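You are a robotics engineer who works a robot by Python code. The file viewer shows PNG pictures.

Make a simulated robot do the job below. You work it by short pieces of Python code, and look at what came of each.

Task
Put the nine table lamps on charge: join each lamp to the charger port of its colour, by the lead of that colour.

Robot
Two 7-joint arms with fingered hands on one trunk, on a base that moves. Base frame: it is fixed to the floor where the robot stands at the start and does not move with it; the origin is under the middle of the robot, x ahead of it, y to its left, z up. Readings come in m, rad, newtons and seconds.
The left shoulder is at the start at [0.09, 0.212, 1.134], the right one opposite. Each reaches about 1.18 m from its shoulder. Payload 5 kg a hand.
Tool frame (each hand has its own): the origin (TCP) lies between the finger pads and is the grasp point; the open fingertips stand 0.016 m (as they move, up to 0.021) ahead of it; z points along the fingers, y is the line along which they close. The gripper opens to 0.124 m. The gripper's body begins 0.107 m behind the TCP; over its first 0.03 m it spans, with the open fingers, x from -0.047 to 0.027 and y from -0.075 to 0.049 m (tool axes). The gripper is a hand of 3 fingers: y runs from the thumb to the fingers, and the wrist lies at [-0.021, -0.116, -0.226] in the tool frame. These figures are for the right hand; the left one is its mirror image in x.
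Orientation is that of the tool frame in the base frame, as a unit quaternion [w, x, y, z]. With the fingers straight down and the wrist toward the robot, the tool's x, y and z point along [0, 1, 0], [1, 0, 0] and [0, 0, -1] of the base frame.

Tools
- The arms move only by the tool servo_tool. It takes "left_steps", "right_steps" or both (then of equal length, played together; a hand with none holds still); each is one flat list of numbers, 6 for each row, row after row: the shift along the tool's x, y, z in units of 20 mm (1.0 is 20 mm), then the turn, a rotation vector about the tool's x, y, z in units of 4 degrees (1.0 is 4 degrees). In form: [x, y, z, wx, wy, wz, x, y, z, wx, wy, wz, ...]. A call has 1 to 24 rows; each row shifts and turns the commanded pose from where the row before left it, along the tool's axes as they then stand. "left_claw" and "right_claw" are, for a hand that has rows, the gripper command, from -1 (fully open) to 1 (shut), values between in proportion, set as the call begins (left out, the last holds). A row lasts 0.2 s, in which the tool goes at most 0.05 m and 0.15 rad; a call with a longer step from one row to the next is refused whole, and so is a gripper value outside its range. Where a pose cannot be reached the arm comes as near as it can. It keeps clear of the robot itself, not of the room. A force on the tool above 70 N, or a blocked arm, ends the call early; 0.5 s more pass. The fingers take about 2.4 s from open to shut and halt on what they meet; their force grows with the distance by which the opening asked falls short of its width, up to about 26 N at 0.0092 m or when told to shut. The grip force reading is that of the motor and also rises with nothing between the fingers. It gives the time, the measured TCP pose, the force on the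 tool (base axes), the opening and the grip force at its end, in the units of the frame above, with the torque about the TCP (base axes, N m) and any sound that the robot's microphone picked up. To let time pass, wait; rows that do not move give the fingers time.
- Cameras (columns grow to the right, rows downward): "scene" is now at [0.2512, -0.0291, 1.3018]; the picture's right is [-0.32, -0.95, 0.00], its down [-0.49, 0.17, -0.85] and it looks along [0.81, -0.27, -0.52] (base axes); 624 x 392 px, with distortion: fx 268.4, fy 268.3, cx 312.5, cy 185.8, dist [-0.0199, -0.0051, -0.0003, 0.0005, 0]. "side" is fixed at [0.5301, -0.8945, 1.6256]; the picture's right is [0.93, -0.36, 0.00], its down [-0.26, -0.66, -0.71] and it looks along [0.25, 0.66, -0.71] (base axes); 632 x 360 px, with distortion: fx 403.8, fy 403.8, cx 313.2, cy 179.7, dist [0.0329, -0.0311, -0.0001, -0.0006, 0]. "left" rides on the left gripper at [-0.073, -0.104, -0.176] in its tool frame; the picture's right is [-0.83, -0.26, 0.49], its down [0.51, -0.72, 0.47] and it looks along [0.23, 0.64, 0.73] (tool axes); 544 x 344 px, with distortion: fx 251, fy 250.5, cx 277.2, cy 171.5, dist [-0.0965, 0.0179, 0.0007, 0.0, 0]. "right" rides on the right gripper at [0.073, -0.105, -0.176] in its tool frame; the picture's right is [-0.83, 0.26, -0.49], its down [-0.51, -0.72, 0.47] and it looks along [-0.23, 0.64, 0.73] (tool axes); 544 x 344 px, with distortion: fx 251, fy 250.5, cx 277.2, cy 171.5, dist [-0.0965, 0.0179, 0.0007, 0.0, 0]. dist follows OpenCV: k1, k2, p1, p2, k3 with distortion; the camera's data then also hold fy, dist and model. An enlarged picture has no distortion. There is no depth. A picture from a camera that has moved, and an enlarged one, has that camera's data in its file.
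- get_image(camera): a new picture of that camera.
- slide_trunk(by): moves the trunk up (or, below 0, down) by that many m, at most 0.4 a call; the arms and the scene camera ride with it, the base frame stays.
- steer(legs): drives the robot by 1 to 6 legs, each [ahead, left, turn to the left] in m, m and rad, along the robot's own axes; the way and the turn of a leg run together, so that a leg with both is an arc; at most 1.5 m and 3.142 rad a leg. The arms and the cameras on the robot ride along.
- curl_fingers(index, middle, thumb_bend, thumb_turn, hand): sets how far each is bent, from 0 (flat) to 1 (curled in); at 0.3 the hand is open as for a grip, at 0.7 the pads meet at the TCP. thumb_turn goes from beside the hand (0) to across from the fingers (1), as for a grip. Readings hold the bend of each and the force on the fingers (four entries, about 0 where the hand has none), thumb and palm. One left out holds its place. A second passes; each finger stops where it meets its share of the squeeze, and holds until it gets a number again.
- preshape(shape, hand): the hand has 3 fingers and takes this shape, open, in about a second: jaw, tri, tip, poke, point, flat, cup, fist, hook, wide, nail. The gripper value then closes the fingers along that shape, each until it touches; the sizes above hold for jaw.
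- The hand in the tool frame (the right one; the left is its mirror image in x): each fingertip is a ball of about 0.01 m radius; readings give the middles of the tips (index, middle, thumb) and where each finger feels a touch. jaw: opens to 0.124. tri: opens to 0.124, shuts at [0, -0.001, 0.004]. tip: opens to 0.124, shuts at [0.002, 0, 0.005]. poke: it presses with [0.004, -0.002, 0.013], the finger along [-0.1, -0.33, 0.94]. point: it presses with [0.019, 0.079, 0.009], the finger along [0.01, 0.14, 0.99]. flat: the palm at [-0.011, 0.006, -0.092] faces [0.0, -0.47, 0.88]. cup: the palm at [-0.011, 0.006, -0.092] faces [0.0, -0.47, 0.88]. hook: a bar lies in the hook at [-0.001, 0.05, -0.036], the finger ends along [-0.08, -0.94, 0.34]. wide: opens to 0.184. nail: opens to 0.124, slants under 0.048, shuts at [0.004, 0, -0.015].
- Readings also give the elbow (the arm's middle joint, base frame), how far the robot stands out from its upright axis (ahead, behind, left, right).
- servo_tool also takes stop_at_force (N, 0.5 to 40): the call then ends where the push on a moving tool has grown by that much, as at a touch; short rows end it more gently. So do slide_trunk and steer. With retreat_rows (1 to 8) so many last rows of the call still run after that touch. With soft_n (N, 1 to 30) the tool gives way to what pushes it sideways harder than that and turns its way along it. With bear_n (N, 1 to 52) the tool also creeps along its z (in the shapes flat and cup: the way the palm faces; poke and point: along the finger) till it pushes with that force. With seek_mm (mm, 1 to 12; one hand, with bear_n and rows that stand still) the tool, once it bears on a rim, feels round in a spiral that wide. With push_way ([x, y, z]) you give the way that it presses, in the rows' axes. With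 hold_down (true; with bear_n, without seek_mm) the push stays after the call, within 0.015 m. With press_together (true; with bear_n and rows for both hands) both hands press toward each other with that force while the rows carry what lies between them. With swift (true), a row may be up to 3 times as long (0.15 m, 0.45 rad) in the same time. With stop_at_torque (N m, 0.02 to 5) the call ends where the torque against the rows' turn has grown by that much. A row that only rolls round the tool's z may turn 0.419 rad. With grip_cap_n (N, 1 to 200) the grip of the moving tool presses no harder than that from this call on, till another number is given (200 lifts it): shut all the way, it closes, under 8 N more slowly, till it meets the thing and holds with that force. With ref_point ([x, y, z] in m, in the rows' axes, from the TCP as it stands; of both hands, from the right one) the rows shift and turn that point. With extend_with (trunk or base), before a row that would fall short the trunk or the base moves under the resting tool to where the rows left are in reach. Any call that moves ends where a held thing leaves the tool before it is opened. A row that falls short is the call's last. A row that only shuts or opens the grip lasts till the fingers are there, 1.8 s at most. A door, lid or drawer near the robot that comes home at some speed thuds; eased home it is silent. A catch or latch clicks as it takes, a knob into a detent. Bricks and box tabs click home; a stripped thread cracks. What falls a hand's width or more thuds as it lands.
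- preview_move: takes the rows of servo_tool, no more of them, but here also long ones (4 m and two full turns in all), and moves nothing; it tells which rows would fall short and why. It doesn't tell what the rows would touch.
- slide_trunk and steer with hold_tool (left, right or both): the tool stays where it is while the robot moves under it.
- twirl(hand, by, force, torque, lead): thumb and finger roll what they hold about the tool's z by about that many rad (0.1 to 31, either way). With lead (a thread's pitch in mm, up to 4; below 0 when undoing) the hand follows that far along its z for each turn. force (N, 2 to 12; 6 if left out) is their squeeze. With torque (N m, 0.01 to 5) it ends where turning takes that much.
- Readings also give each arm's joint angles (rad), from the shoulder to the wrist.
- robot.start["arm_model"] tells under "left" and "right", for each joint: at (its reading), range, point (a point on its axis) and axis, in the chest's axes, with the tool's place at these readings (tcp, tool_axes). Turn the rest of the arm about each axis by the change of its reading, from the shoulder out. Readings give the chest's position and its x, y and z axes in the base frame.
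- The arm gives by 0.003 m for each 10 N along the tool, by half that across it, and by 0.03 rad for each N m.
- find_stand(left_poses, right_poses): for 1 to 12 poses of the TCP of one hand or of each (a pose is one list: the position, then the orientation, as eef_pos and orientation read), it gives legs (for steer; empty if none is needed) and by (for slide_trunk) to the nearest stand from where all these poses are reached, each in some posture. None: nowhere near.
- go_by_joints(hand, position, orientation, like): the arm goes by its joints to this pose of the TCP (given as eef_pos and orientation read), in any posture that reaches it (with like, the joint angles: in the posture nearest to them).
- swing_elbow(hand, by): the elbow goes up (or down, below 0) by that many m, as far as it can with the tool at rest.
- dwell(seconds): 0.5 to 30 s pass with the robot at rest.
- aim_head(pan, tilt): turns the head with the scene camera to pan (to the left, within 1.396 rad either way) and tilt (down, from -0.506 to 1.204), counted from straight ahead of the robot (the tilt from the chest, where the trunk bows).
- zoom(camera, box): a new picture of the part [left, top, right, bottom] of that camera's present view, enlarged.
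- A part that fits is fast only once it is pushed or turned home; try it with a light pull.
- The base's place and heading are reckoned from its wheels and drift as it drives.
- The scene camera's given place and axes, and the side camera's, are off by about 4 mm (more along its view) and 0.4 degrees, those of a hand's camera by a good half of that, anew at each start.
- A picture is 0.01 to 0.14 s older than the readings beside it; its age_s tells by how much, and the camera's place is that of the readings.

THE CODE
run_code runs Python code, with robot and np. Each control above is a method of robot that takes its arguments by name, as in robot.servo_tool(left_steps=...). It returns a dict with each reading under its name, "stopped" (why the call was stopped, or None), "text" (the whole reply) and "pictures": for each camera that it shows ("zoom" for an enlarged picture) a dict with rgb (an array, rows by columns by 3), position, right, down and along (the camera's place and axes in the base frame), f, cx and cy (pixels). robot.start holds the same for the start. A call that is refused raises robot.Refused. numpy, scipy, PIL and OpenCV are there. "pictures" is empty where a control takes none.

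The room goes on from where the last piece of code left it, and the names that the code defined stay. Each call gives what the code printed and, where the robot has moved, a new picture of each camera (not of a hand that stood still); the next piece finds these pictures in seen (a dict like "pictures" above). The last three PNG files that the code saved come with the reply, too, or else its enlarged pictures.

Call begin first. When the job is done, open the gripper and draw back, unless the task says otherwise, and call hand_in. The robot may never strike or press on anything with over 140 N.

Request:
begin()

```text
The code runs in /workdir/runs/start0.
t: 0.0
left_eef_pos: [0.7379, 0.0175, 1.0853]
left_orientation: [0.001, 0.707, 0.707, -0.001]
left_wrist_force: [-0.5, 0.1, -0.1]
left_wrist_torque: [0.02, -0.01, 0.02]
left_opening: 0.1236
left_finger_force: 0.1
left_shape: jaw
left_bend: [0.3, 0.3, 0.3, 0.97]
left_finger forces: [0.0, 0.1, 0.0, 0.1, 0.0, 0.0]
left_fingertips: [[-0.0086, 0.0709, 0.0038], [0.0154, 0.0705, 0.0052], [-0.0003, -0.0719, 0.0017]]
left_joint angles: [1.885, 0.4, -0.824, 1.922, 0.808, -2.011, 1.014]
left_elbow: [0.5309, 0.3755, 1.034]
right_eef_pos: [0.5284, -0.5018, 1.0858]
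right_orientation: [0.0, 0.707, 0.707, 0.0]
right_wrist_force: [0.3, -0.2, 1.2]
right_wrist_torque: [0.03, -0.03, 0.01]
right_opening: 0.1234
right_finger_force: 0.0
right_shape: jaw
right_bend: [0.3, 0.3, 0.3, 0.97]
right_finger forces: [0.1, 0.0, 0.0, 0.0, 0.0, 0.0]
right_fingertips: [[0.0091, 0.0711, 0.0037], [-0.0154, 0.0724, 0.0049], [0.0007, -0.0721, 0.0017]]
right_joint angles: [1.063, 2.258, -0.475, 2.201, 1.909, -0.688, 0.356]
right_elbow: [-0.0144, -0.593, 1.405]
trunk travel left (down, up): [-0.325, 0.238]
robot x, y, heading: [-0.0005, 0.0021, -0.003]
stands out: [0.834, 0.289, 0.462, 0.681]
chest position: [0.0738, 0.0003, 1.1454]
chest axes: [[0.8311, 0.0, -0.5561], [0.0, 1.0, 0.0], [0.5561, 0.0, 0.8311]]
head pan, tilt: [-0.326, 0.548]
at 0 s; pictures: scene, right, left, side
```

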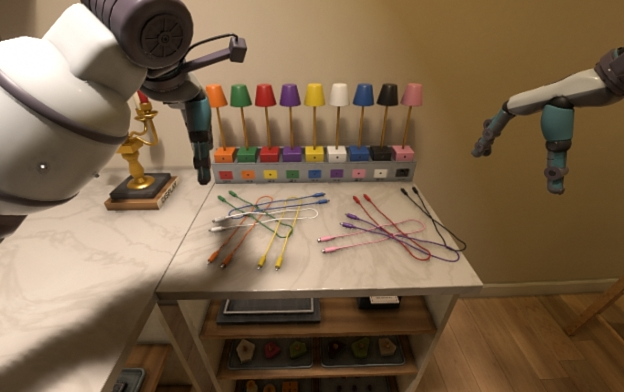

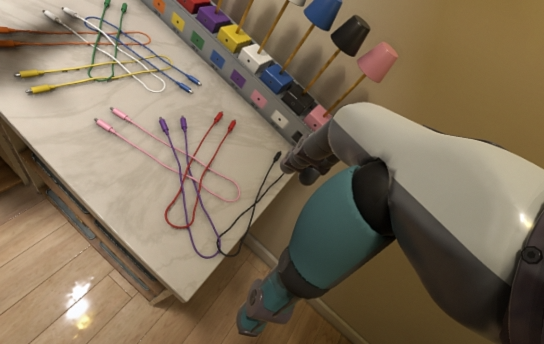

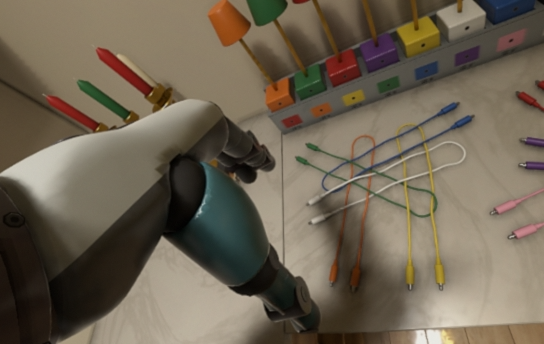

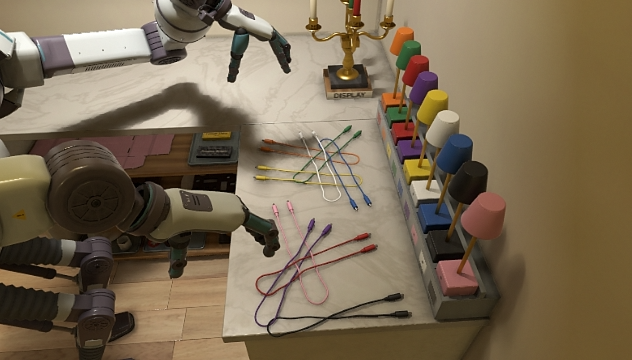

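```python
import time
print(robot.start.keys())
for k,v in robot.start.items():
    if k not in('pictures','text'): print(k,v)
for k,v in robot.start['pictures'].items():
    print(k,{a:(b if a!='rgb' else b.shape) for a,b in v.items()})
z1=robot.zoom(camera='scene',box=[200,130,320,205])
z2=robot.zoom(camera='scene',box=[310,130,430,205])
z3=robot.zoom(camera='scene',box=[195,175,345,275])
print(z1['text'])
```

```text
dict_keys(['stopped', 'text', 't', 'left_eef_pos', 'left_orientation', 'left_wrist_force', 'left_wrist_torque', 'left_opening', 'left_finger_force', 'left_shape', 'left_bend', 'left_finger forces', 'left_fingertips', 'left_joint angles', 'left_elbow', 'right_eef_pos', 'right_orientation', 'right_wrist_force', 'right_wrist_torque', 'right_opening', 'right_finger_force', 'right_shape', 'right_bend', 'right_finger forces', 'right_fingertips', 'right_joint angles', 'right_elbow', 'trunk travel left (down, up)', 'robot x, y, heading', 'stands out', 'chest position', 'chest axes', 'head pan, tilt', 'pictures', 'arm_model'])
stopped None
t 0.0
left_eef_pos [0.7379, 0.0175, 1.0853]
left_orientation [0.001, 0.707, 0.707, -0.001]
left_wrist_force [-0.5, 0.1, -0.1]
left_wrist_torque [0.02, -0.01, 0.02]
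left_opening 0.1236
left_finger_force 0.1
left_shape jaw
left_bend [0.3, 0.3, 0.3, 0.97]
left_finger forces [0.0, 0.1, 0.0, 0.1, 0.0, 0.0]
left_fingertips [[-0.0086, 0.0709, 0.0038], [0.0154, 0.0705, 0.0052], [-0.0003, -0.0719, 0.0017]]
left_joint angles [1.885, 0.4, -0.824, 1.922, 0.808, -2.011, 1.014]
left_elbow [0.5309, 0.3755, 1.034]
right_eef_pos [0.5284, -0.5018, 1.0858]
right_orientation [0.0, 0.707, 0.707, 0.0]
right_wrist_force [0.3, -0.2, 1.2]
right_wrist_torque [0.03, -0.03, 0.01]
right_opening 0.1234
right_finger_force 0.0
right_shape jaw
right_bend [0.3, 0.3, 0.3, 0.97]
right_finger forces [0.1, 0.0, 0.0, 0.0, 0.0, 0.0]
right_fingertips [[0.0091, 0.0711, 0.0037], [-0.0154, 0.0724, 0.0049], [0.0007, -0.0721, 0.0017]]
right_joint angles [1.063, 2.258, -0.475, 2.201, 1.909, -0.688, 0.356]
right_elbow [-0.0144, -0.593, 1.405]
trunk travel left (down, up) [-0.325, 0.238]
robot x, y, heading [-0.0005, 0.0021, -0.003]
stands out [0.834, 0.289, 0.462, 0.681]
chest position [0.0738, 0.0003, 1.1454]
chest axes [[0.8311, 0.0, -0.5561], [0.0, 1.0, 0.0], [0.5561, 0.0, 0.8311]]
head pan, tilt [-0.326, 0.548]
arm_model {'left': {'at': [1.88513, 0.39916, -0.82345, 1.92073, 0.80756, -2.0101, 1.01386], 'range': [[-1.15192, 2.96706], [-0.40143, 2.56563], [-2.56563, 2.56563], [0.03491, 2.51327], [-2.86234, 2.86234], [-2.00713, 2.00713], [-3.00197, 3.00197]], 'point': [[0.02, 0.1279, 0.0], [0.02, 0.2117, 0.0], [0.1458, 0.2675, 0.0409], [0.4414, 0.3733, 0.1627], [0.4373, 0.2696, 0.265], [0.3642, 0.0389, 0.4429], [0.4162, 0.039, 0.4248]], 'axis': [[0.0, -1.0, 0.0], [-0.3092, 0.0, 0.951], [-0.8763, -0.3886, -0.2849], [0.478, -0.6263, -0.6159], [0.2433, 0.7681, -0.5923], [-0.2795, -0.5292, -0.8011], [-0.9441, -0.0004, 0.3297]], 'slides': [False, False, False, False, False, False, False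], 'tcp': [0.5858, 0.0177, 0.3197], 'tool_axes': [[-0.0006, 1.0, -0.0006], [0.8315, 0.0008, 0.5556], [0.5556, -0.0001, -0.8315]]}, 'right': {'at': [1.06221, 2.25811, -0.47438, 2.20016, 1.90869, -0.68696, 0.35552], 'range': [[-1.15192, 2.96706], [-0.40143, 2.56563], [-2.56563, 2.56563], [0.03491, 2.51327], [-2.86234, 2.86234], [-2.00713, 2.00713], [-3.00197, 3.00197]], 'point': [[0.02, -0.128, 0.0], [0.02, -0.2117, 0.0], [-0.0595, -0.3227, 0.0443], [-0.2185, -0.5919, 0.1695], [-0.0881, -0.5893, 0.2347], [0.1899, -0.523, 0.327], [0.2418, -0.523, 0.3089]], 'axis': [[0.0, -1.0, 0.0], [-0.487, 0.0, -0.8734], [-0.5542, -0.7729, 0.309], [-0.3781, 0.5645, 0.7338], [0.9257, 0.2207, 0.3073], [0.1145, -0.9375, 0.3285], [0.9444, 0.0001, -0.3288]], 'slides': [False, False, False, False, False, False, False], 'tcp': [0.4115, -0.5016, 0.204], 'tool_axes': [[0.0, 1.0, 0.0002], [0.831, -0.0001, 0.5563], [0.5563, 0.0002, -0.831]]}}
scene {'position': array([ 0.2512, -0.0291,  1.3018]), 'right': array([-0.3205, -0.9473,  0.    ]), 'down': array([-0.4939,  0.1671, -0.8533]), 'along': array([ 0.8083, -0.2735, -0.5214]), 'f': 268.4, 'cx': 312.5, 'cy': 185.8, 'fy': 268.3, 'dist': array([-0.0199, -0.0051, -0.0003,  0.0005,  0.    ]), 'model': 'radial', 'age_s': 0.054, 'rgb': (392, 624, 3)}
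right {'position': array([ 0.4239, -0.4275,  1.2614]), 'right': array([ 0.2611, -0.831 ,  0.4912]), 'down': array([-0.7217, -0.506 , -0.4725]), 'along': array([ 0.6412, -0.2312, -0.7318]), 'f': 251.0, 'cx': 277.2, 'cy': 171.5, 'fy': 250.5, 'dist': array([-0.0965,  0.0179,  0.0007,  0.    ,  0.    ]), 'model': 'radial', 'age_s': 0.024, 'rgb': (344, 544, 3)}
left {'position': array([ 0.6345, -0.0563,  1.2607]), 'right': array([-0.2614, -0.8309, -0.4911]), 'down': array([-0.7234,  0.5055, -0.4703]), 'along': array([ 0.6391,  0.2323, -0.7333]), 'f': 251.0, 'cx': 277.2, 'cy': 171.5, 'fy': 250.5, 'dist': array([-0.0965,  0.0179,  0.0007,  0.    ,  0.    ]), 'model': 'radial', 'age_s': 0.039, 'rgb': (344, 544, 3)}
side {'position': array([ 0.5301, -0.8945,  1.6256]), 'right': array([ 0.9328, -0.3604,  0.    ]), 'down': array([-0.2553, -0.6609, -0.7057]), 'along': array([ 0.2543,  0.6583, -0.7085]), 'f': 403.8, 'cx': 313.2, 'cy': 179.7, 'fy': 403.8, 'dist': array([ 0.0329, -0.0311, -0.0001, -0.0006,  0.    ]), 'model': 'radial', 'age_s': 0.053, 'rgb': (360, 632, 3)}
5.15 times; it has an f, cx and cy of its own
at 0 s; pictures: 002_zoom.png, 003_zoom.png, 004_zoom.png
```

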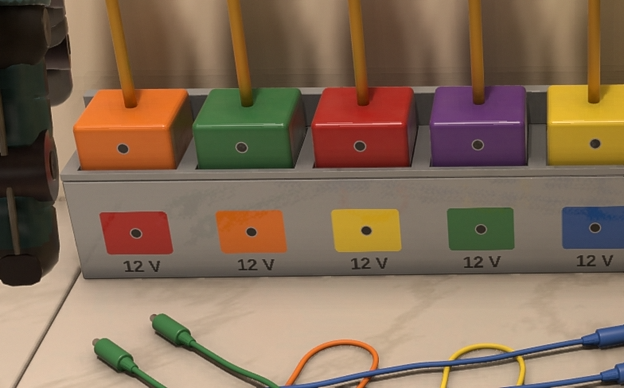

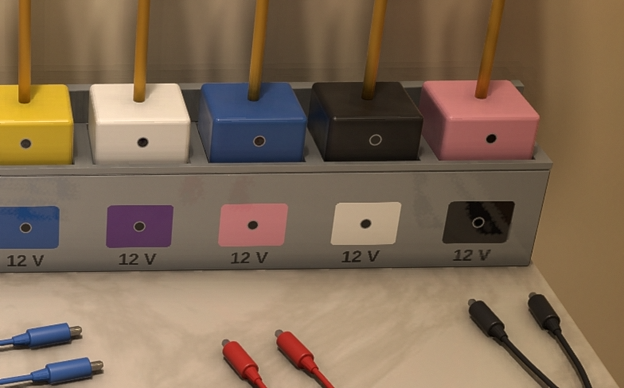

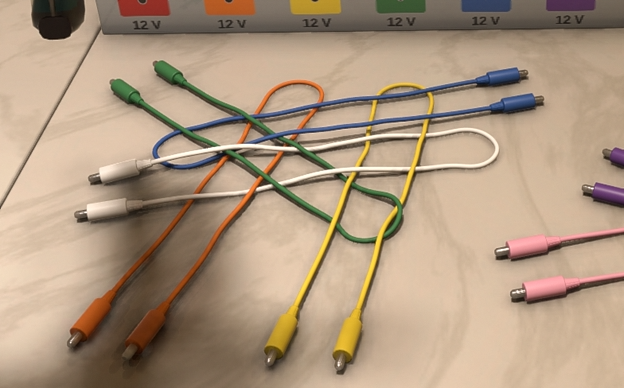

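```python
z1=robot.zoom(camera='left',box=[385,245,475,302])
z2=robot.zoom(camera='left',box=[260,60,380,136])
z3=robot.zoom(camera='side',box=[370,190,510,330])
```

```text
at 0 s; pictures: 005_zoom.png, 006_zoom.png, 007_zoom.png
```

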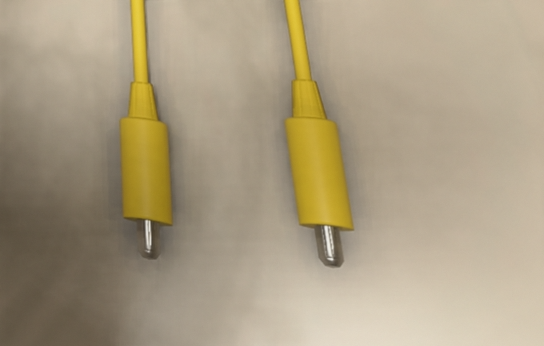

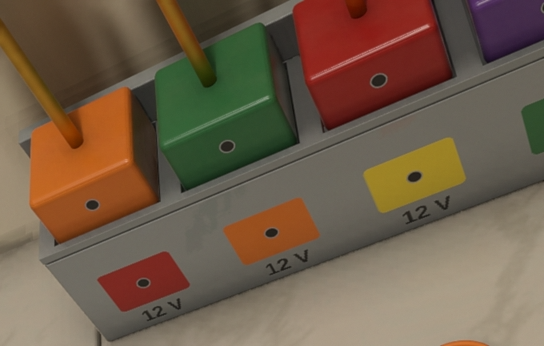

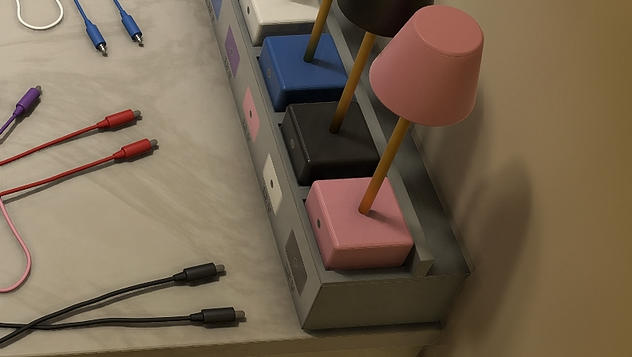

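```python
z1=robot.zoom(camera='left',box=[280,95,490,230])
z2=robot.zoom(camera='side',box=[235,190,435,345])
z3=robot.zoom(camera='side',box=[240,115,400,215])
```

```text
at 0 s; pictures: 008_zoom.png, 009_zoom.png, 010_zoom.png
```

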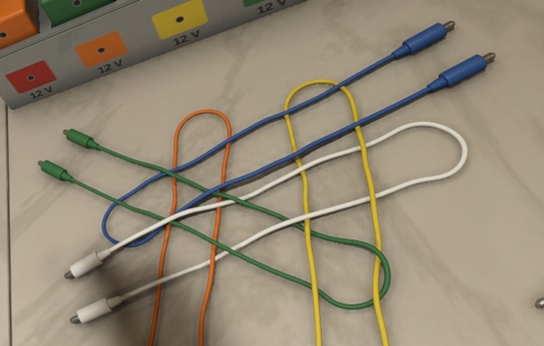

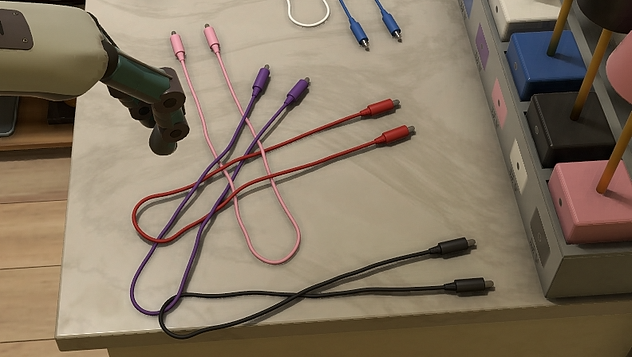

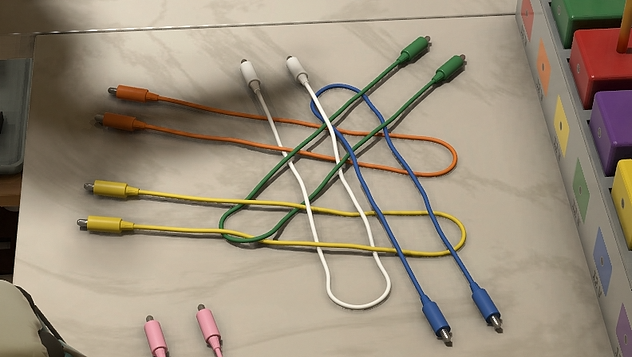

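```python
import cv2, json
from scipy.spatial.transform import Rotation as Rot
from PIL import Image, ImageDraw
np.set_printoptions(precision=4,suppress=True,linewidth=160)
def ray(p,uv):
    u,v=uv
    fx=p['f'];fy=p.get('fy',fx)
    d=p.get('dist',None)
    if d is not None and np.any(np.array(d)!=0):
        K=np.array([[fx,0,p['cx']],[0,fy,p['cy']],[0,0,1.]])
        x,y=cv2.undistortPointsIter(np.array([[[u,v]]],float),K,np.array(d,float),None,None,(3,50,1e-9))[0,0]
    else:
        x=(u-p['cx'])/fx;y=(v-p['cy'])/fy
    r=x*np.array(p['right'])+y*np.array(p['down'])+np.array(p['along'])
    return np.array(p['position'],float),r/np.linalg.norm(r)
def proj(p,X):
    X=np.atleast_2d(X)-np.array(p['position'])
    c=np.stack([X@p['right'],X@p['down'],X@p['along']],1)
    x=c[:,0]/c[:,2];y=c[:,1]/c[:,2]
    d=p.get('dist',None)
    if d is not None:
        k1,k2,p1,p2,k3=d; r2=x*x+y*y; s=1+k1*r2+k2*r2**2+k3*r2**3
        x,y=x*s+2*p1*x*y+p2*(r2+2*x*x),y*s+p1*(r2+2*y*y)+2*p2*x*y
    o=np.stack([p['f']*x+p['cx'],p.get('fy',p['f'])*y+p['cy']],1)
    return o[0] if len(o)==1 else o
def tri(*obs):
    A=np.zeros((3,3));b=np.zeros(3);rs=[]
    for p,uv in obs:
        o,r=ray(p,uv);M=np.eye(3)-np.outer(r,r);A+=M;b+=M@o;rs.append((o,M))
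    X=np.linalg.solve(A,b)
    return X,[round(float(np.linalg.norm(M@(X-o)))*1000,1) for o,M in rs]
def onz(p,uv,z):
    o,r=ray(p,uv);return o+r*(z-o[2])/r[2]
def onplane(p,uv,P,n):
    o,r=ray(p,uv);return o+r*((np.array(P)-o)@n)/(r@n)
def Z(cam,box):
    return robot.zoom(camera=cam,box=[float(b) for b in box])['pictures']['zoom']
a=Z('scene',[200,130,320,205]);b=Z('left',[260,60,380,136])
print({k:v for k,v in a.items() if k!='rgb'})
for n,p,q in [('Lor',(122,148),(92,205)),('Lgr',(241,147),(227,146)),('Lred',(359,146),(379,80)),('Cred',(135,233),(143,283)),('Cor',(251,232),(271,233)),('Cye',(366,230),(414,177))]:
    print(n,*tri((a,p),(b,q)))
c=Z('scene',[195,175,345,275]);d=Z('left',[385,245,475,302]);e=Z('side',[240,115,400,215])
print(tri((c,(270,362)),(d,(149,256)),(e,(84,187))))
print(tri((c,(340,371)),(d,(333,264)),(e,(78,224))))
print(tri((c,(290,315)),(d,(144,119)),(e,(126,191))))
print(tri((c,(354,319)),(d,(312,119)),(e,(121,226))))
```

```text
{'position': array([ 0.2512, -0.0291,  1.3018]), 'right': array([-0.3205, -0.9473,  0.    ]), 'down': array([-0.4939,  0.1671, -0.8533]), 'along': array([ 0.8083, -0.2735, -0.5214]), 'f': 1382.3, 'cx': 583.7, 'cy': 288.7, 'age_s': 0.054}
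Lor [ 1.1011 -0.0073  0.919 ] [1.1, 1.1]
Lgr [ 1.0782 -0.0794  0.9193] [1.1, 1.1]
Lred [ 1.0543 -0.1509  0.9202] [1.3, 1.3]
Cred [ 1.0957 -0.0055  0.8603] [1.1, 1.1]
Cor [ 1.0728 -0.0775  0.8605] [0.9, 0.9]
Cye [ 1.0484 -0.149   0.8623] [0.8, 0.8]
(array([ 0.6801, -0.0486,  0.8316]), [1.4, 0.8, 2.2])
(array([ 0.6643, -0.086 ,  0.8289]), [0.7, 0.9, 1.2])
(array([ 0.71  , -0.0662,  0.8333]), [2.2, 0.5, 2.6])
(array([ 0.695 , -0.1023,  0.8327]), [2.3, 0.2, 2.4])
at 0 s; pictures: 013_zoom.png, 014_zoom.png, 015_zoom.png
```

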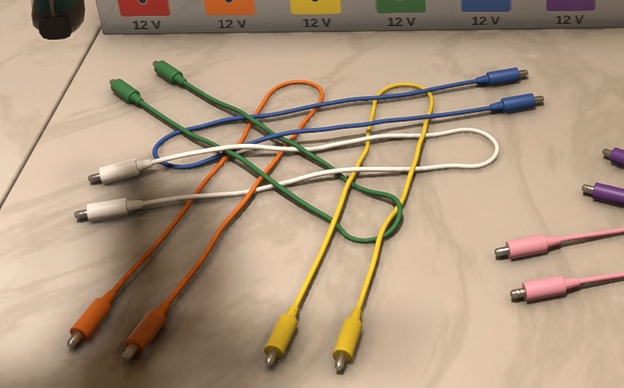

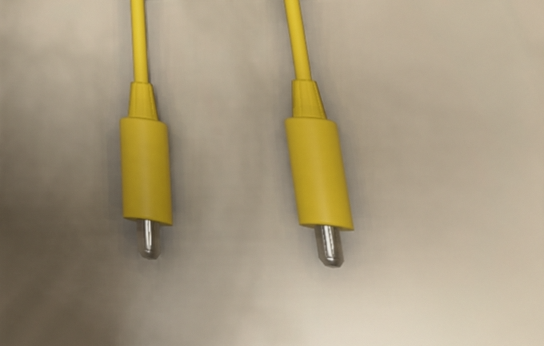

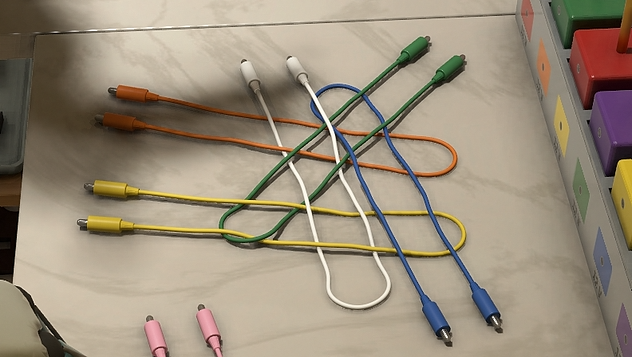

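```python
S0=robot.start['pictures']
a2=Z('scene',[310,130,430,205]); r2=Z('right',[215,30,345,150]); s2=Z('side',[370,190,510,330])
for n,p,q in [('Lpink',(491,139),(320,224)),('Cblack',(478,222),(295,277)),('Cwhite',(366,223),(271,184)),('Cpink',(252,225),(251,114))]:
    print(n,*tri((a2,p),(s2,q)))
sh=Z('scene',[195,70,315,145]); sd=Z('side',[360,15,520,250]); r2=Z('right',[215,30,345,150])
```

```text
Lpink [ 0.9243 -0.5839  0.9166] [0.9, 0.9]
Cblack [ 0.9179 -0.5872  0.8535] [6.5, 6.5]
Cwhite [ 0.9393 -0.5095  0.8594] [1.4, 1.4]
Cpink [ 0.9629 -0.4372  0.8586] [1.0, 1.0]
at 0 s; pictures: 019_zoom.png, 020_zoom.png, 021_zoom.png
```

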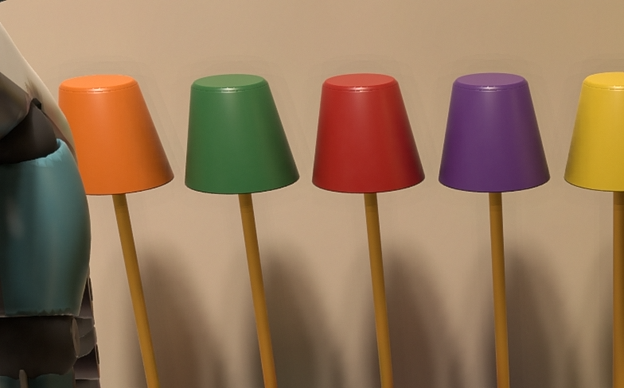

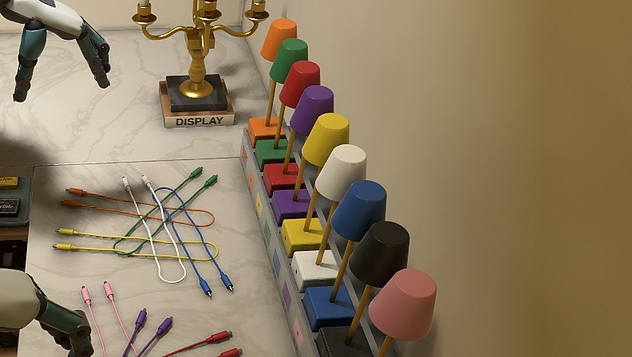

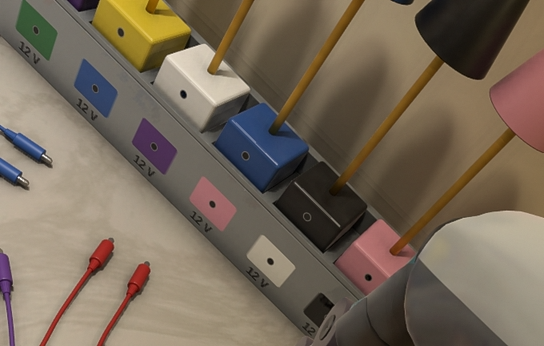

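```python
for n,p,q in [('Lpink',(491,139),(368,277)),('Lblack',(375,140),(307,216)),('Lblue',(259,141),(246,156)),('Lwhite',(143,142),(184,94)),('Lye',(26,143),(121,32)),('Cwhite',(366,223),(270,261)),('Cpink',(252,225),(213,204)),('Cpu',(139,226),(154,146)),('Cblue',(26,227),(95,88))]:
    print(n,*tri((a2,p),(r2,q)))
print('shade top green',tri((sh,(229,80)),(sd,(294,44))))
print('shade top red',tri((sh,(359,80)),(sd,(305,66))))
print('shade top purple',tri((sh,(490,79)),(sd,(318,91))))
C0=np.array([1.096,-0.0055,0.86]); C8=np.array([0.917,-0.583,0.86])
T=(C0-C8)/np.linalg.norm(C0-C8); N=np.array([T[1],-T[0],0]); print(T,N,np.degrees(np.arctan2(N[1],N[0])),np.linalg.norm(C0-C8)/8)
def loc(X): d=np.array(X)-C0; return np.array([d@N,d@T,X[2]])
X=tri((sh,(359,80)),(sd,(305,66)))[0]; print(loc(X))
for uv in [(313,180),(424,180),(368,192)]: print(loc(onplane(sh,uv,X,N)))
sc=S0['scene']
for uv in [(157,291),(481,286),(418,183),(213,184),(126,362)]: print(uv,onz(sc,uv,0.823),loc(onz(sc,uv,0.823)))
for uv in [(106,205),(160,205),(177,180)]: print(uv,loc(onz(sc,uv,0.823)))
for sh_ in ['tip','tri','nail']:
    r=robot.preshape(shape=sh_,hand='right'); print(sh_,r['right_fingertips'],r['right_opening'],r['right_bend'])
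    for c_ in [0.5,0.75]:
        r=robot.servo_tool(right_steps=[0]*6,right_claw=c_); print('  ',c_,r['right_fingertips'],r['right_opening'],r['right_bend'])
print(r['text'])
```

```text
Lpink [ 0.9299 -0.5897  0.9109] [2.9, 2.9]
Lblack [ 0.9522 -0.5161  0.9117] [2.7, 2.7]
Lblue [ 0.9751 -0.4436  0.9114] [2.8, 2.8]
Lwhite [ 0.996  -0.3702  0.9128] [2.5, 2.5]
Lye [ 1.0171 -0.297   0.9137] [2.5, 2.5]
Cwhite [ 0.9436 -0.5135  0.8542] [3.3, 3.3]
Cpink [ 0.969  -0.4415  0.8524] [3.0, 3.0]
Cpu [ 0.9893 -0.3678  0.8541] [2.9, 2.9]
Cblue [ 1.0101 -0.2951  0.8554] [2.8, 2.8]
shade top green (array([ 1.1077, -0.0879,  1.1439]), [0.1, 0.1])
shade top red (array([ 1.0849, -0.1588,  1.1441]), [0.5, 0.5])
shade top purple (array([ 1.0628, -0.2309,  1.1444]), [0.7, 0.7])
[0.2961 0.9552 0.    ] [ 0.9552 -0.2961  0.    ] -17.221173288894335 0.07557562954583971
[ 0.0348 -0.1497  1.1441]
[ 0.0348 -0.1172  1.0868]
[ 0.0348 -0.1834  1.0863]
[ 0.0348 -0.1493  1.0794]
(157, 291) [0.6966 0.165  0.823 ] [-0.4319  0.0446  0.823 ]
(481, 286) [ 0.4883 -0.4897  0.823 ] [-0.4371 -0.6424  0.823 ]
(418, 183) [ 0.8931 -0.635   0.823 ] [-0.0074 -0.6614  0.823 ]
(213, 184) [1.1154 0.0431 0.823 ] [0.0042 0.0522 0.823 ]
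(126, 362) [0.5587 0.1957 0.823 ] [-0.5728  0.0331  0.823 ]
(106, 205) [-0.1147  0.3511  0.823 ]
(160, 205) [-0.1182  0.1804  0.823 ]
(177, 180) [0.0354 0.1897 0.823 ]
tip [[0.0012, 0.0669, 0.0041], [-0.0139, -0.0038, -0.0509], [0.0007, -0.0721, 0.0017]] 0.1192 [0.32, 0.9, 0.3, 0.97]
   0.5 [[0.0018, 0.0235, 0.0046], [-0.0133, -0.0044, -0.0571], [-0.0003, -0.024, 0.0031]] 0.0276 [0.61, 0.93, 0.61, 1.0]
   0.75 [[0.004, 0.0095, 0.0014], [-0.0131, -0.004, -0.0604], [0.0014, -0.0087, 0.0018]] 0.0158 [0.71, 0.95, 0.65, 1.0]
tri [[0.0111, 0.0681, 0.0052], [-0.0128, 0.0635, 0.0055], [0.0004, -0.0698, 0.0027]] 0.1157 [0.32, 0.35, 0.3, 0.97]
   0.5 [[0.0125, 0.0252, 0.0052], [-0.0128, 0.0246, 0.0049], [0.0, -0.0264, 0.0031]] 0.0318 [0.6, 0.6, 0.6, 1.0]
   0.75 [[0.0117, 0.017, 0.0037], [-0.0122, 0.0159, 0.0045], [0.0002, -0.017, 0.0031]] 0.0167 [0.66, 0.66, 0.65, 1.0]
nail [[0.0013, 0.0704, 0.0039], [-0.0129, -0.0038, -0.0551], [-0.0005, -0.071, 0.0023]] 0.119 [0.31, 0.92, 0.23, 0.98]
   0.5 [[0.0043, 0.0244, -0.0147], [-0.0127, -0.0041, -0.0573], [0.0032, -0.0273, -0.0174]] 0.0318 [0.71, 0.93, 0.5, 1.0]
   0.75 [[0.0052, 0.017, -0.0138], [-0.0127, -0.0041, -0.0573], [0.0028, -0.0192, -0.0165]] 0.015 [0.73, 0.93, 0.5, 1.0]
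t: 14.1
left_eef_pos: [0.7379, 0.0175, 1.0853]
left_orientation: [0.001, 0.707, 0.707, -0.001]
left_wrist_force: [1.2, 0.6, -0.4]
left_mean force: [0.16, 0.12, 0.08]
left_wrist_torque: [0.01, 0.04, -0.03]
left_opening: 0.1236
left_finger_force: 0.0
left_shape: jaw
left_bend: [0.3, 0.3, 0.3, 0.97]
left_finger forces: [0.1, 0.0, 0.0, 0.0, 0.0, 0.0]
left_fingertips: [[-0.0086, 0.0709, 0.0038], [0.0154, 0.0705, 0.0052], [-0.0003, -0.0719, 0.0017]]
left_joint angles: [1.885, 0.4, -0.824, 1.922, 0.808, -2.011, 1.014]
left_elbow: [0.5309, 0.3755, 1.034]
right_eef_pos: [0.5284, -0.5018, 1.0859]
right_orientation: [0.0, 0.707, 0.707, 0.0]
right_wrist_force: [-0.6, -0.5, 0.6]
right_mean force: [-0.06, 0.08, 0.01]
right_wrist_torque: [0.0, 0.0, -0.04]
right_opening: 0.015
right_finger_force: 0.1
right_shape: nail
right_bend: [0.73, 0.93, 0.5, 1.0]
right_finger forces: [0.0, 0.1, 0.1, 0.0, 0.0, 0.0]
right_fingertips: [[0.0052, 0.017, -0.0138], [-0.0127, -0.0041, -0.0573], [0.0028, -0.0192, -0.0165]]
right_joint angles: [1.063, 2.258, -0.475, 2.201, 1.909, -0.688, 0.356]
right_elbow: [-0.0144, -0.593, 1.405]
right joints allow a turn about the tool's z of: [2.793, -1.92]
trunk travel left (down, up): [-0.325, 0.238]
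robot x, y, heading: [-0.0005, 0.0021, -0.003]
stands out: [0.834, 0.289, 0.462, 0.681]
chest position: [0.0737, 0.0003, 1.1454]
chest axes: [[0.8311, 0.0, -0.5561], [0.0, 1.0, 0.0], [0.5561, 0.0, 0.8311]]
head pan, tilt: [-0.326, 0.548]
at 14 s; pictures: scene, right, side
```

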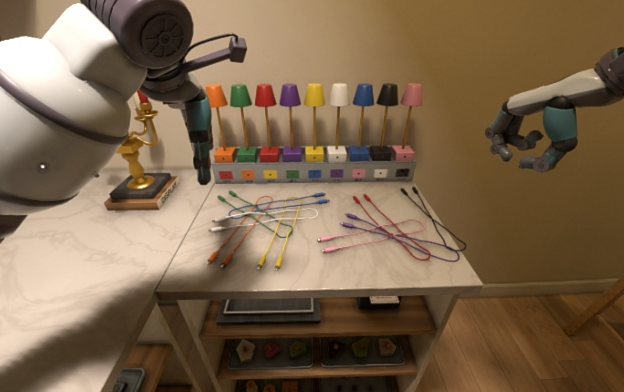

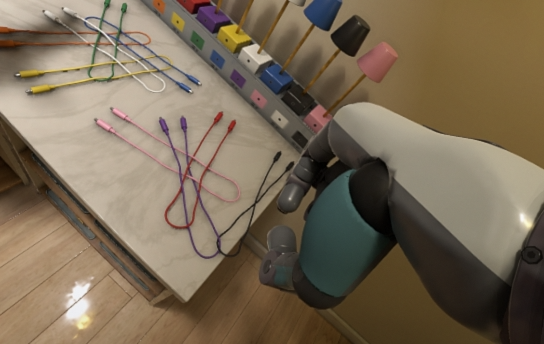

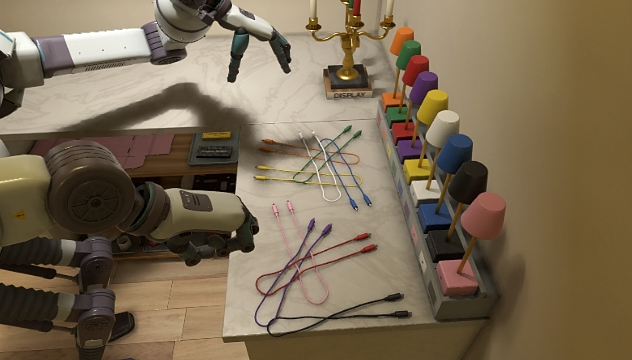

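```python
def save(name,*ims,scale=1):
    h=max(i.shape[0] for i in ims)
    out=np.concatenate([np.pad(i,((0,h-i.shape[0]),(0,4),(0,0))) for i in ims],1)
    im=Image.fromarray(out.astype(np.uint8))
    if scale!=1: im=im.resize((int(im.width*scale),int(im.height*scale)),Image.LANCZOS)
    im.save(name+'.png')
n1=Z('right',[215,150,375,300]); n2=Z('scene',[470,100,590,185])
r=robot.preshape(shape='tip',hand='right')
r=robot.servo_tool(right_steps=[0]*6,right_claw=0.6); r=robot.servo_tool(right_steps=[0]*18);print(r['right_fingertips'],r['right_opening'],r['right_bend'])
t1=Z('right',[215,150,375,300]); t2=Z('scene',[470,100,590,185])
r=robot.preshape(shape='tri',hand='right')
r=robot.servo_tool(right_steps=[0]*6,right_claw=0.75); r=robot.servo_tool(right_steps=[0]*18);print(r['right_fingertips'],r['right_opening'],r['right_bend'])
u1=Z('right',[215,150,375,300]); u2=Z('scene',[470,100,590,185])
save('a',n1['rgb'],n2['rgb']);save('b',t1['rgb'],t2['rgb']);save('c',u1['rgb'],u2['rgb'])
```

```text
[[0.0016, 0.0206, 0.0047], [-0.0129, -0.0038, -0.0562], [0.0002, -0.0236, 0.0036]] 0.025 [0.62, 0.93, 0.63, 1.0]
[[0.0128, 0.018, 0.005], [-0.0117, 0.0167, 0.0052], [0.0004, -0.0189, 0.0037]] 0.0155 [0.65, 0.65, 0.65, 1.0]
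at 22 s; pictures: scene, side, a.png, b.png, c.png
```

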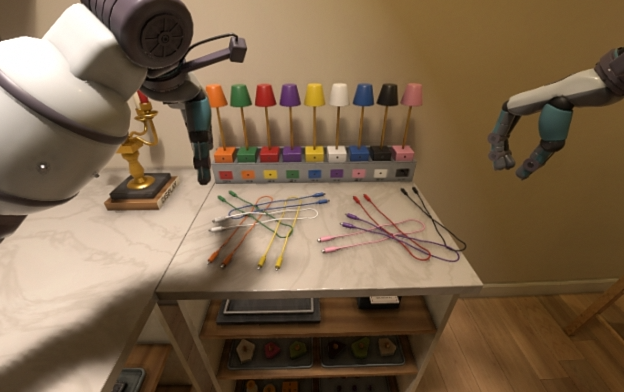

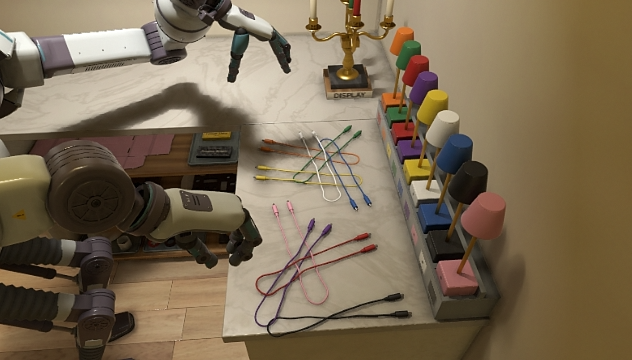

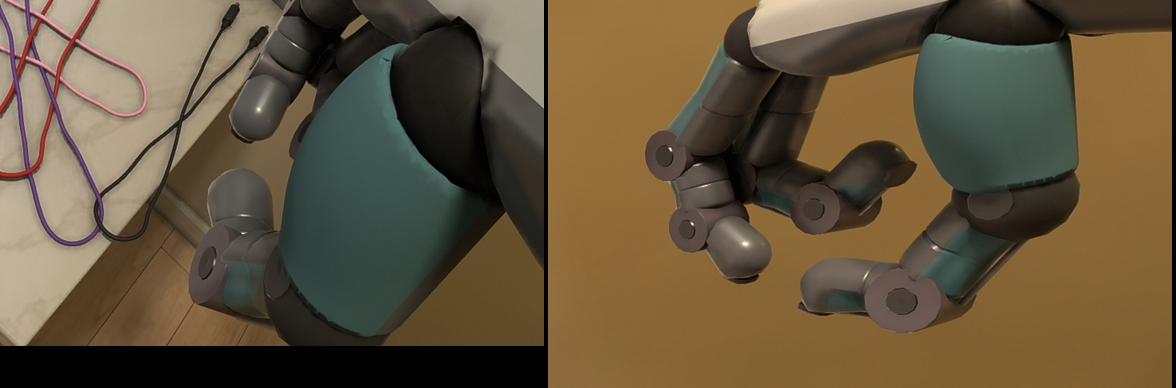

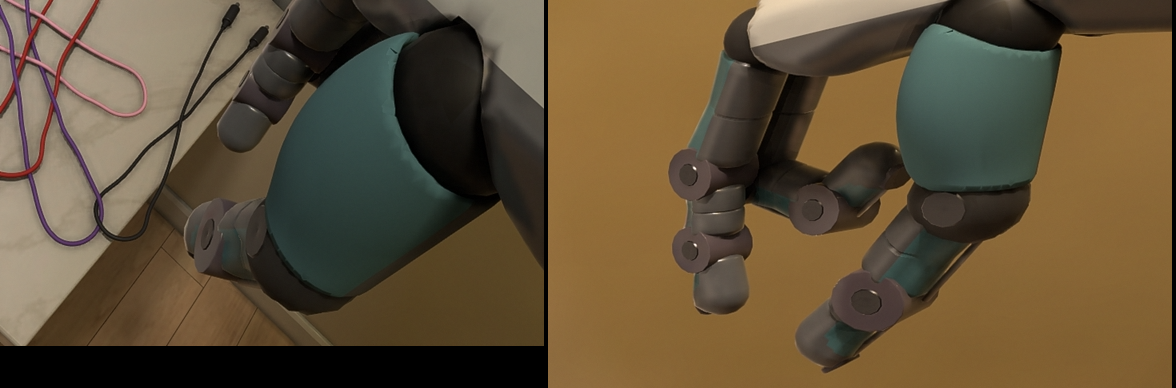

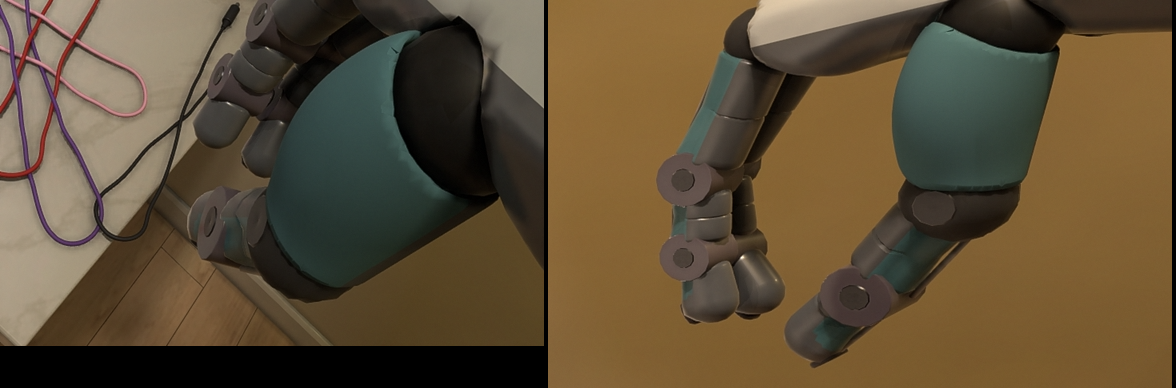

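```python
r=robot.preshape(shape='tip',hand='right')
r=robot.aim_head(pan=0.0,tilt=1.2); p1=robot.get_image(camera='scene')['pictures']['scene']
r=robot.aim_head(pan=0.9,tilt=0.9); p2=robot.get_image(camera='scene')['pictures']['scene']
r=robot.aim_head(pan=-1.2,tilt=0.6); p3=robot.get_image(camera='scene')['pictures']['scene']
r=robot.aim_head(pan=-0.326,tilt=0.548)
save('a',p1['rgb'],p2['rgb']); save('b',p3['rgb'],Z('side',[0,180,260,360])['rgb'])
print(robot.preview_move(right_steps=[0,10,0,0,0,0])['text'])
print(robot.preview_move(right_steps=[0,10,0,0,0,0]).keys())
```

```text
every row is in reach
right fingertips at the last pose, as now bent (base frame): [[0.8, -0.502, 1.083], [0.724, -0.515, 1.142], [0.657, -0.502, 1.084]]
dict_keys(['stopped', 'text', 'every row is in reach', 'right fingertips at the last pose, as now bent (base frame)', 'pictures'])
at 31 s; pictures: scene, right, side, a.png, b.png
```

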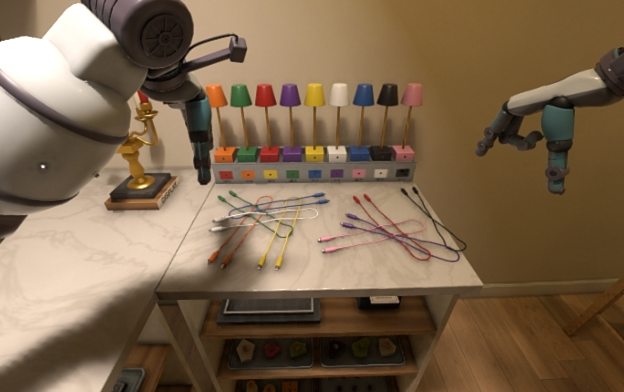

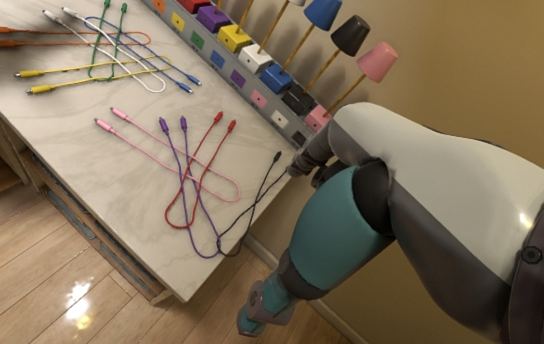

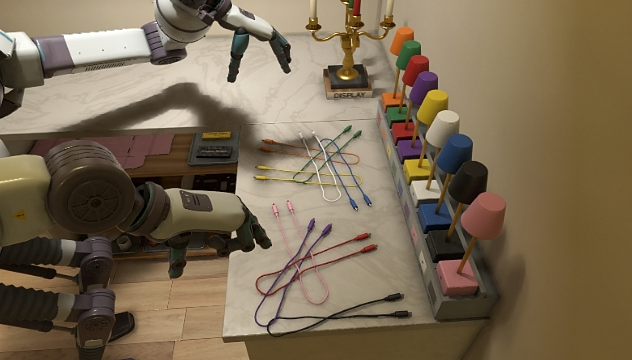

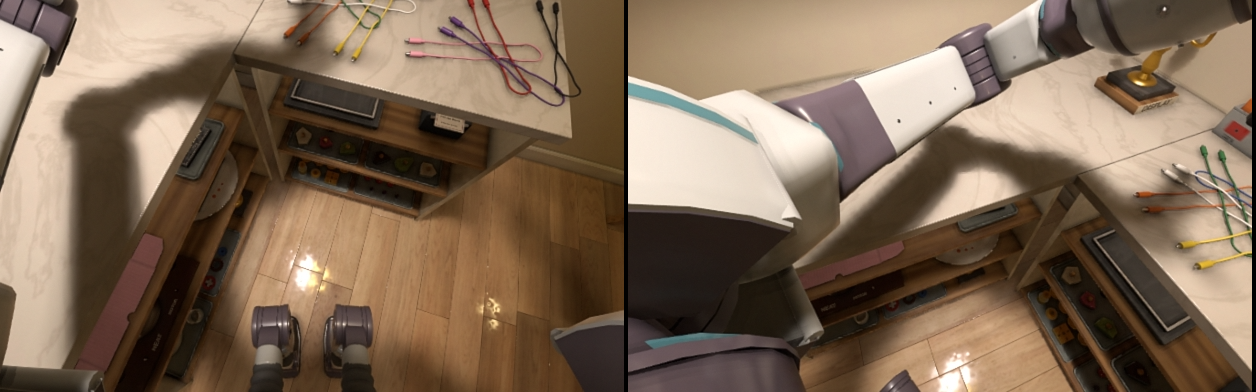

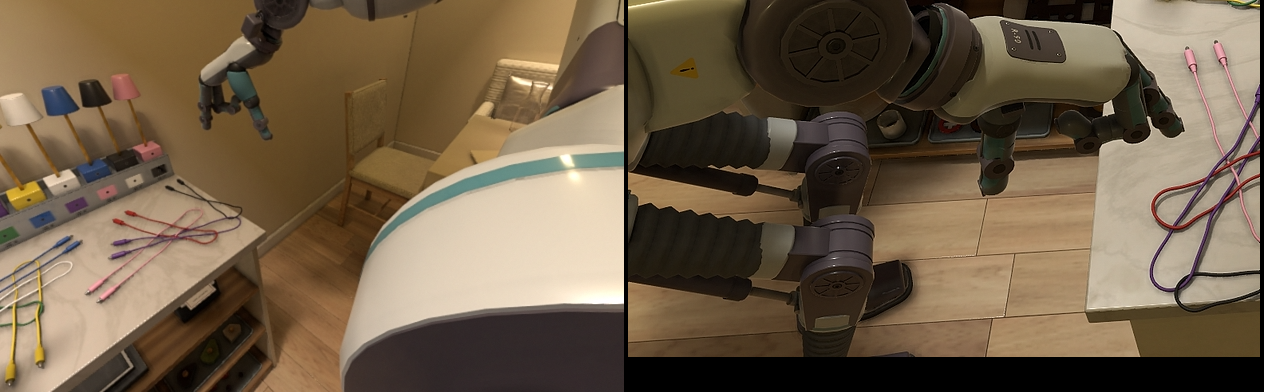

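```python
from scipy.optimize import least_squares
AM=robot.start['arm_model']
ZZ=np.array([0,0,1.])
def q2R(q): return Rot.from_quat([q[1],q[2],q[3],q[0]]).as_matrix()
def R2q(R): x,y,z,w=Rot.from_matrix(R).as_quat(); return [float(w),float(x),float(y),float(z)]
def rod(a,t):
    K=np.array([[0,-a[2],a[1]],[a[2],0,-a[0]],[-a[1],a[0],0]]);return np.eye(3)+np.sin(t)*K+(1-np.cos(t))*K@K
def fk(h,q,ch):
    m=AM[h];R=np.eye(3);t=np.zeros(3);pts=[]
    for i in range(7):
        a=np.array(m['axis'][i]);a=a/np.linalg.norm(a);p=np.array(m['point'][i])
        pts.append(R@p+t)
        Ri=rod(a,q[i]-m['at'][i]); t=t+R@(p-Ri@p); R=R@Ri
    cp,cR=ch
    return cp+cR@(R@np.array(m['tcp'])+t), cR@R@np.array(m['tool_axes']).T, np.array([cp+cR@p for p in pts])
def chest(r): return np.array(r['chest position']),np.array(r['chest axes']).T
ch0=chest(robot.start)
for h in ['left','right']: print(fk(h,robot.start[h+'_joint angles'],ch0))
def toolR(h,d,tilt):
    d=np.array(d,float);d[2]=0;d/=np.linalg.norm(d);t=np.radians(tilt)
    z=np.sin(t)*d-np.cos(t)*ZZ;x=np.cos(t)*d+np.sin(t)*ZZ
    if h=='left':x=-x
    return np.stack([x,np.cross(z,x),z],1)
def ik(h,P,R,ch,q0,reg=0.01):
    rg=np.array(AM[h]['range']);lo=rg[:,0]+0.03;hi=rg[:,1]-0.03
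    q0=np.clip(q0,lo+1e-3,hi-1e-3)
    def f(q):
        p,Rr,pts=fk(h,q,ch)
        return np.r_[(p-P)*10,Rot.from_matrix(R.T@Rr).as_rotvec()*2,reg*(q-q0)]
    s=least_squares(f,q0,bounds=(lo,hi),max_nfev=60)
    e=f(s.x);return s.x,np.linalg.norm(e[:3])/10,np.linalg.norm(e[3:6])/2
def W(n,t,z): return np.array([C0[0],C0[1],0])+n*N+t*T+z*ZZ
def dirv(a): a=np.radians(a);return np.cos(a)*N+np.sin(a)*T
def stand(n,t,hd):
    R=rod(ZZ,np.radians(hd)+np.arctan2(N[1],N[0]));b=W(n,t,0);return b+R@ch0[0],R@ch0[1]
print(loc([0,0,0]))
print('knee',loc(tri((p1,(352,318)),(S0['side'],(100,280)))[0]),tri((p1,(352,318)),(S0['side'],(100,280))))
qn=np.array([0.9,0.9,-0.5,1.6,0.8,-0.8,0.3])
for st in [(-1.048,-0.319,17),(-0.90,-0.32,0)]:
    ch=stand(*st);print(st)
    for h in ['right','left']:
        for t in [0,-0.3,-0.6]:
            q,e1,e2=ik(h,W(-0.014,t,0.86),toolR(h,N,35),ch,qn);print(h,t,q.round(2),round(e1,4),round(e2,3),loc(fk(h,q,ch)[2][3]))
```

```text
(array([0.738 , 0.0184, 1.085 ]), array([[-0.0008,  1.    , -0.001 ],
       [ 1.    ,  0.0008,  0.0012],
       [ 0.0011, -0.001 , -1.    ]]), array([[0.0904, 0.1282, 1.1343],
       [0.0904, 0.212 , 1.1343],
       [0.2177, 0.2679, 1.0983],
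       [0.531 , 0.374 , 1.0351],
       [0.5844, 0.2702, 1.1224],
       [0.6224, 0.0393, 1.3107],
       [0.6555, 0.0395, 1.2667]]))
(array([ 0.5287, -0.501 ,  1.0858]), array([[ 0.0004,  1.    , -0.001 ],
       [ 1.    , -0.0004,  0.0008],
       [ 0.0008, -0.001 , -1.    ]]), array([[ 0.0904, -0.1277,  1.1343],
       [ 0.0904, -0.2114,  1.1343],
       [ 0.0489, -0.3224,  1.2153],
       [-0.0137, -0.5916,  1.4076],
       [ 0.1309, -0.589 ,  1.3893],
       [ 0.4132, -0.5225,  1.3114],
       [ 0.4462, -0.5225,  1.2674]]))
[-1.0485 -0.3192  0.    ]
knee [-0.8605 -0.3518  0.5818] (array([ 0.1699, -0.0868,  0.5818]), [8.9, 8.9])
(-1.048, -0.319, 17)
right 0 [ 1.96 -0.36 -0.3   0.16 -0.63 -1.49  2.49] 0.0166 0.1 [-0.5305 -0.1931  1.0811]
right -0.3 [ 1.55  0.19 -0.52  1.17 -0.34 -1.87  2.16] 0.0 0.0 [-0.4898 -0.4447  0.8901]
right -0.6 [ 1.33  0.54 -0.24  1.42 -0.2  -1.73  1.93] 0.0 0.0 [-0.5371 -0.6347  0.8531]
left 0 [ 1.71 -0.07 -0.69  0.84 -0.18 -1.46  2.  ] 0.0 0.0 [-0.5854 -0.0172  0.9528]
left -0.3 [ 2.02 -0.37 -1.57  0.57  0.59 -1.45  2.49] 0.0106 0.063 [-0.5534 -0.1627  1.0723]
left -0.6 [ 1.97 -0.37 -1.57  0.9   0.54 -1.23  2.7 ] 0.1044 0.549 [-0.5569 -0.1638  1.0511]
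(-0.9, -0.32, 0)
right 0 [ 2.01 -0.37 -1.57  0.81  0.65 -1.8   2.84] 0.0194 0.123 [-0.382  -0.3243  1.0675]
right -0.3 [ 1.36 -0.18 -0.56  1.43 -0.64 -1.98  2.  ] 0.0 0.0 [-0.4628 -0.4285  0.8191]
right -0.6 [ 1.25  0.25 -0.35  1.71 -0.37 -1.87  1.82] 0.0 0.0 [-0.4962 -0.638   0.787 ]
left 0 [ 1.24  0.3  -0.31  1.72 -0.33 -1.84  1.8 ] 0.0 0.0 [-0.5038  0.0223  0.7883]
left -0.3 [ 1.34 -0.12 -0.55  1.49 -0.62 -1.98  1.97] 0.0 0.0 [-0.464  -0.1818  0.8098]
left -0.6 [ 2.   -0.37 -1.57  0.77  0.65 -1.86  2.82] 0.0061 0.039 [-0.3821 -0.3152  1.0669]
at 31 s; pictures: none, as the robot has not moved
```

```python
for by in [0.1,0.1]:
    r=robot.slide_trunk(by=by); print(r['chest position'],r['chest axes'],r['left_eef_pos'],r['right_eef_pos'],r['stands out'],r['trunk travel left (down, up)'], r['right_joint angles'])
    print(fk('right',r['right_joint angles'],chest(r))[2][1])
ch1=chest(r)
```

```text
[0.0582, -0.0005, 1.239] [[0.8832, 0.0001, -0.4691], [-0.0001, 1.0, 0.0], [0.4691, 0.0, 0.8832]] [0.7382, 0.0185, 1.1834] [0.5306, -0.5024, 1.1842] [0.835, 0.261, 0.451, 0.738] [-0.425, 0.138] [1.094, 2.028, -0.438, 2.168, 1.737, -0.935, 0.45]
[ 0.0759 -0.2122  1.2296]
[0.0175, -0.0006, 1.3461] [[0.9637, 0.0002, -0.2669], [-0.0001, 1.0, 0.0002], [0.2669, -0.0001, 0.9637]] [0.7406, 0.0176, 1.2822] [0.5311, -0.5022, 1.2832] [0.836, 0.26, 0.411, 0.765] [-0.525, 0.038] [0.859, 1.826, -0.346, 2.108, 1.595, -1.098, 0.492]
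[ 0.0368 -0.2123  1.3407]
at 37 s; pictures: scene, right, left, side
```

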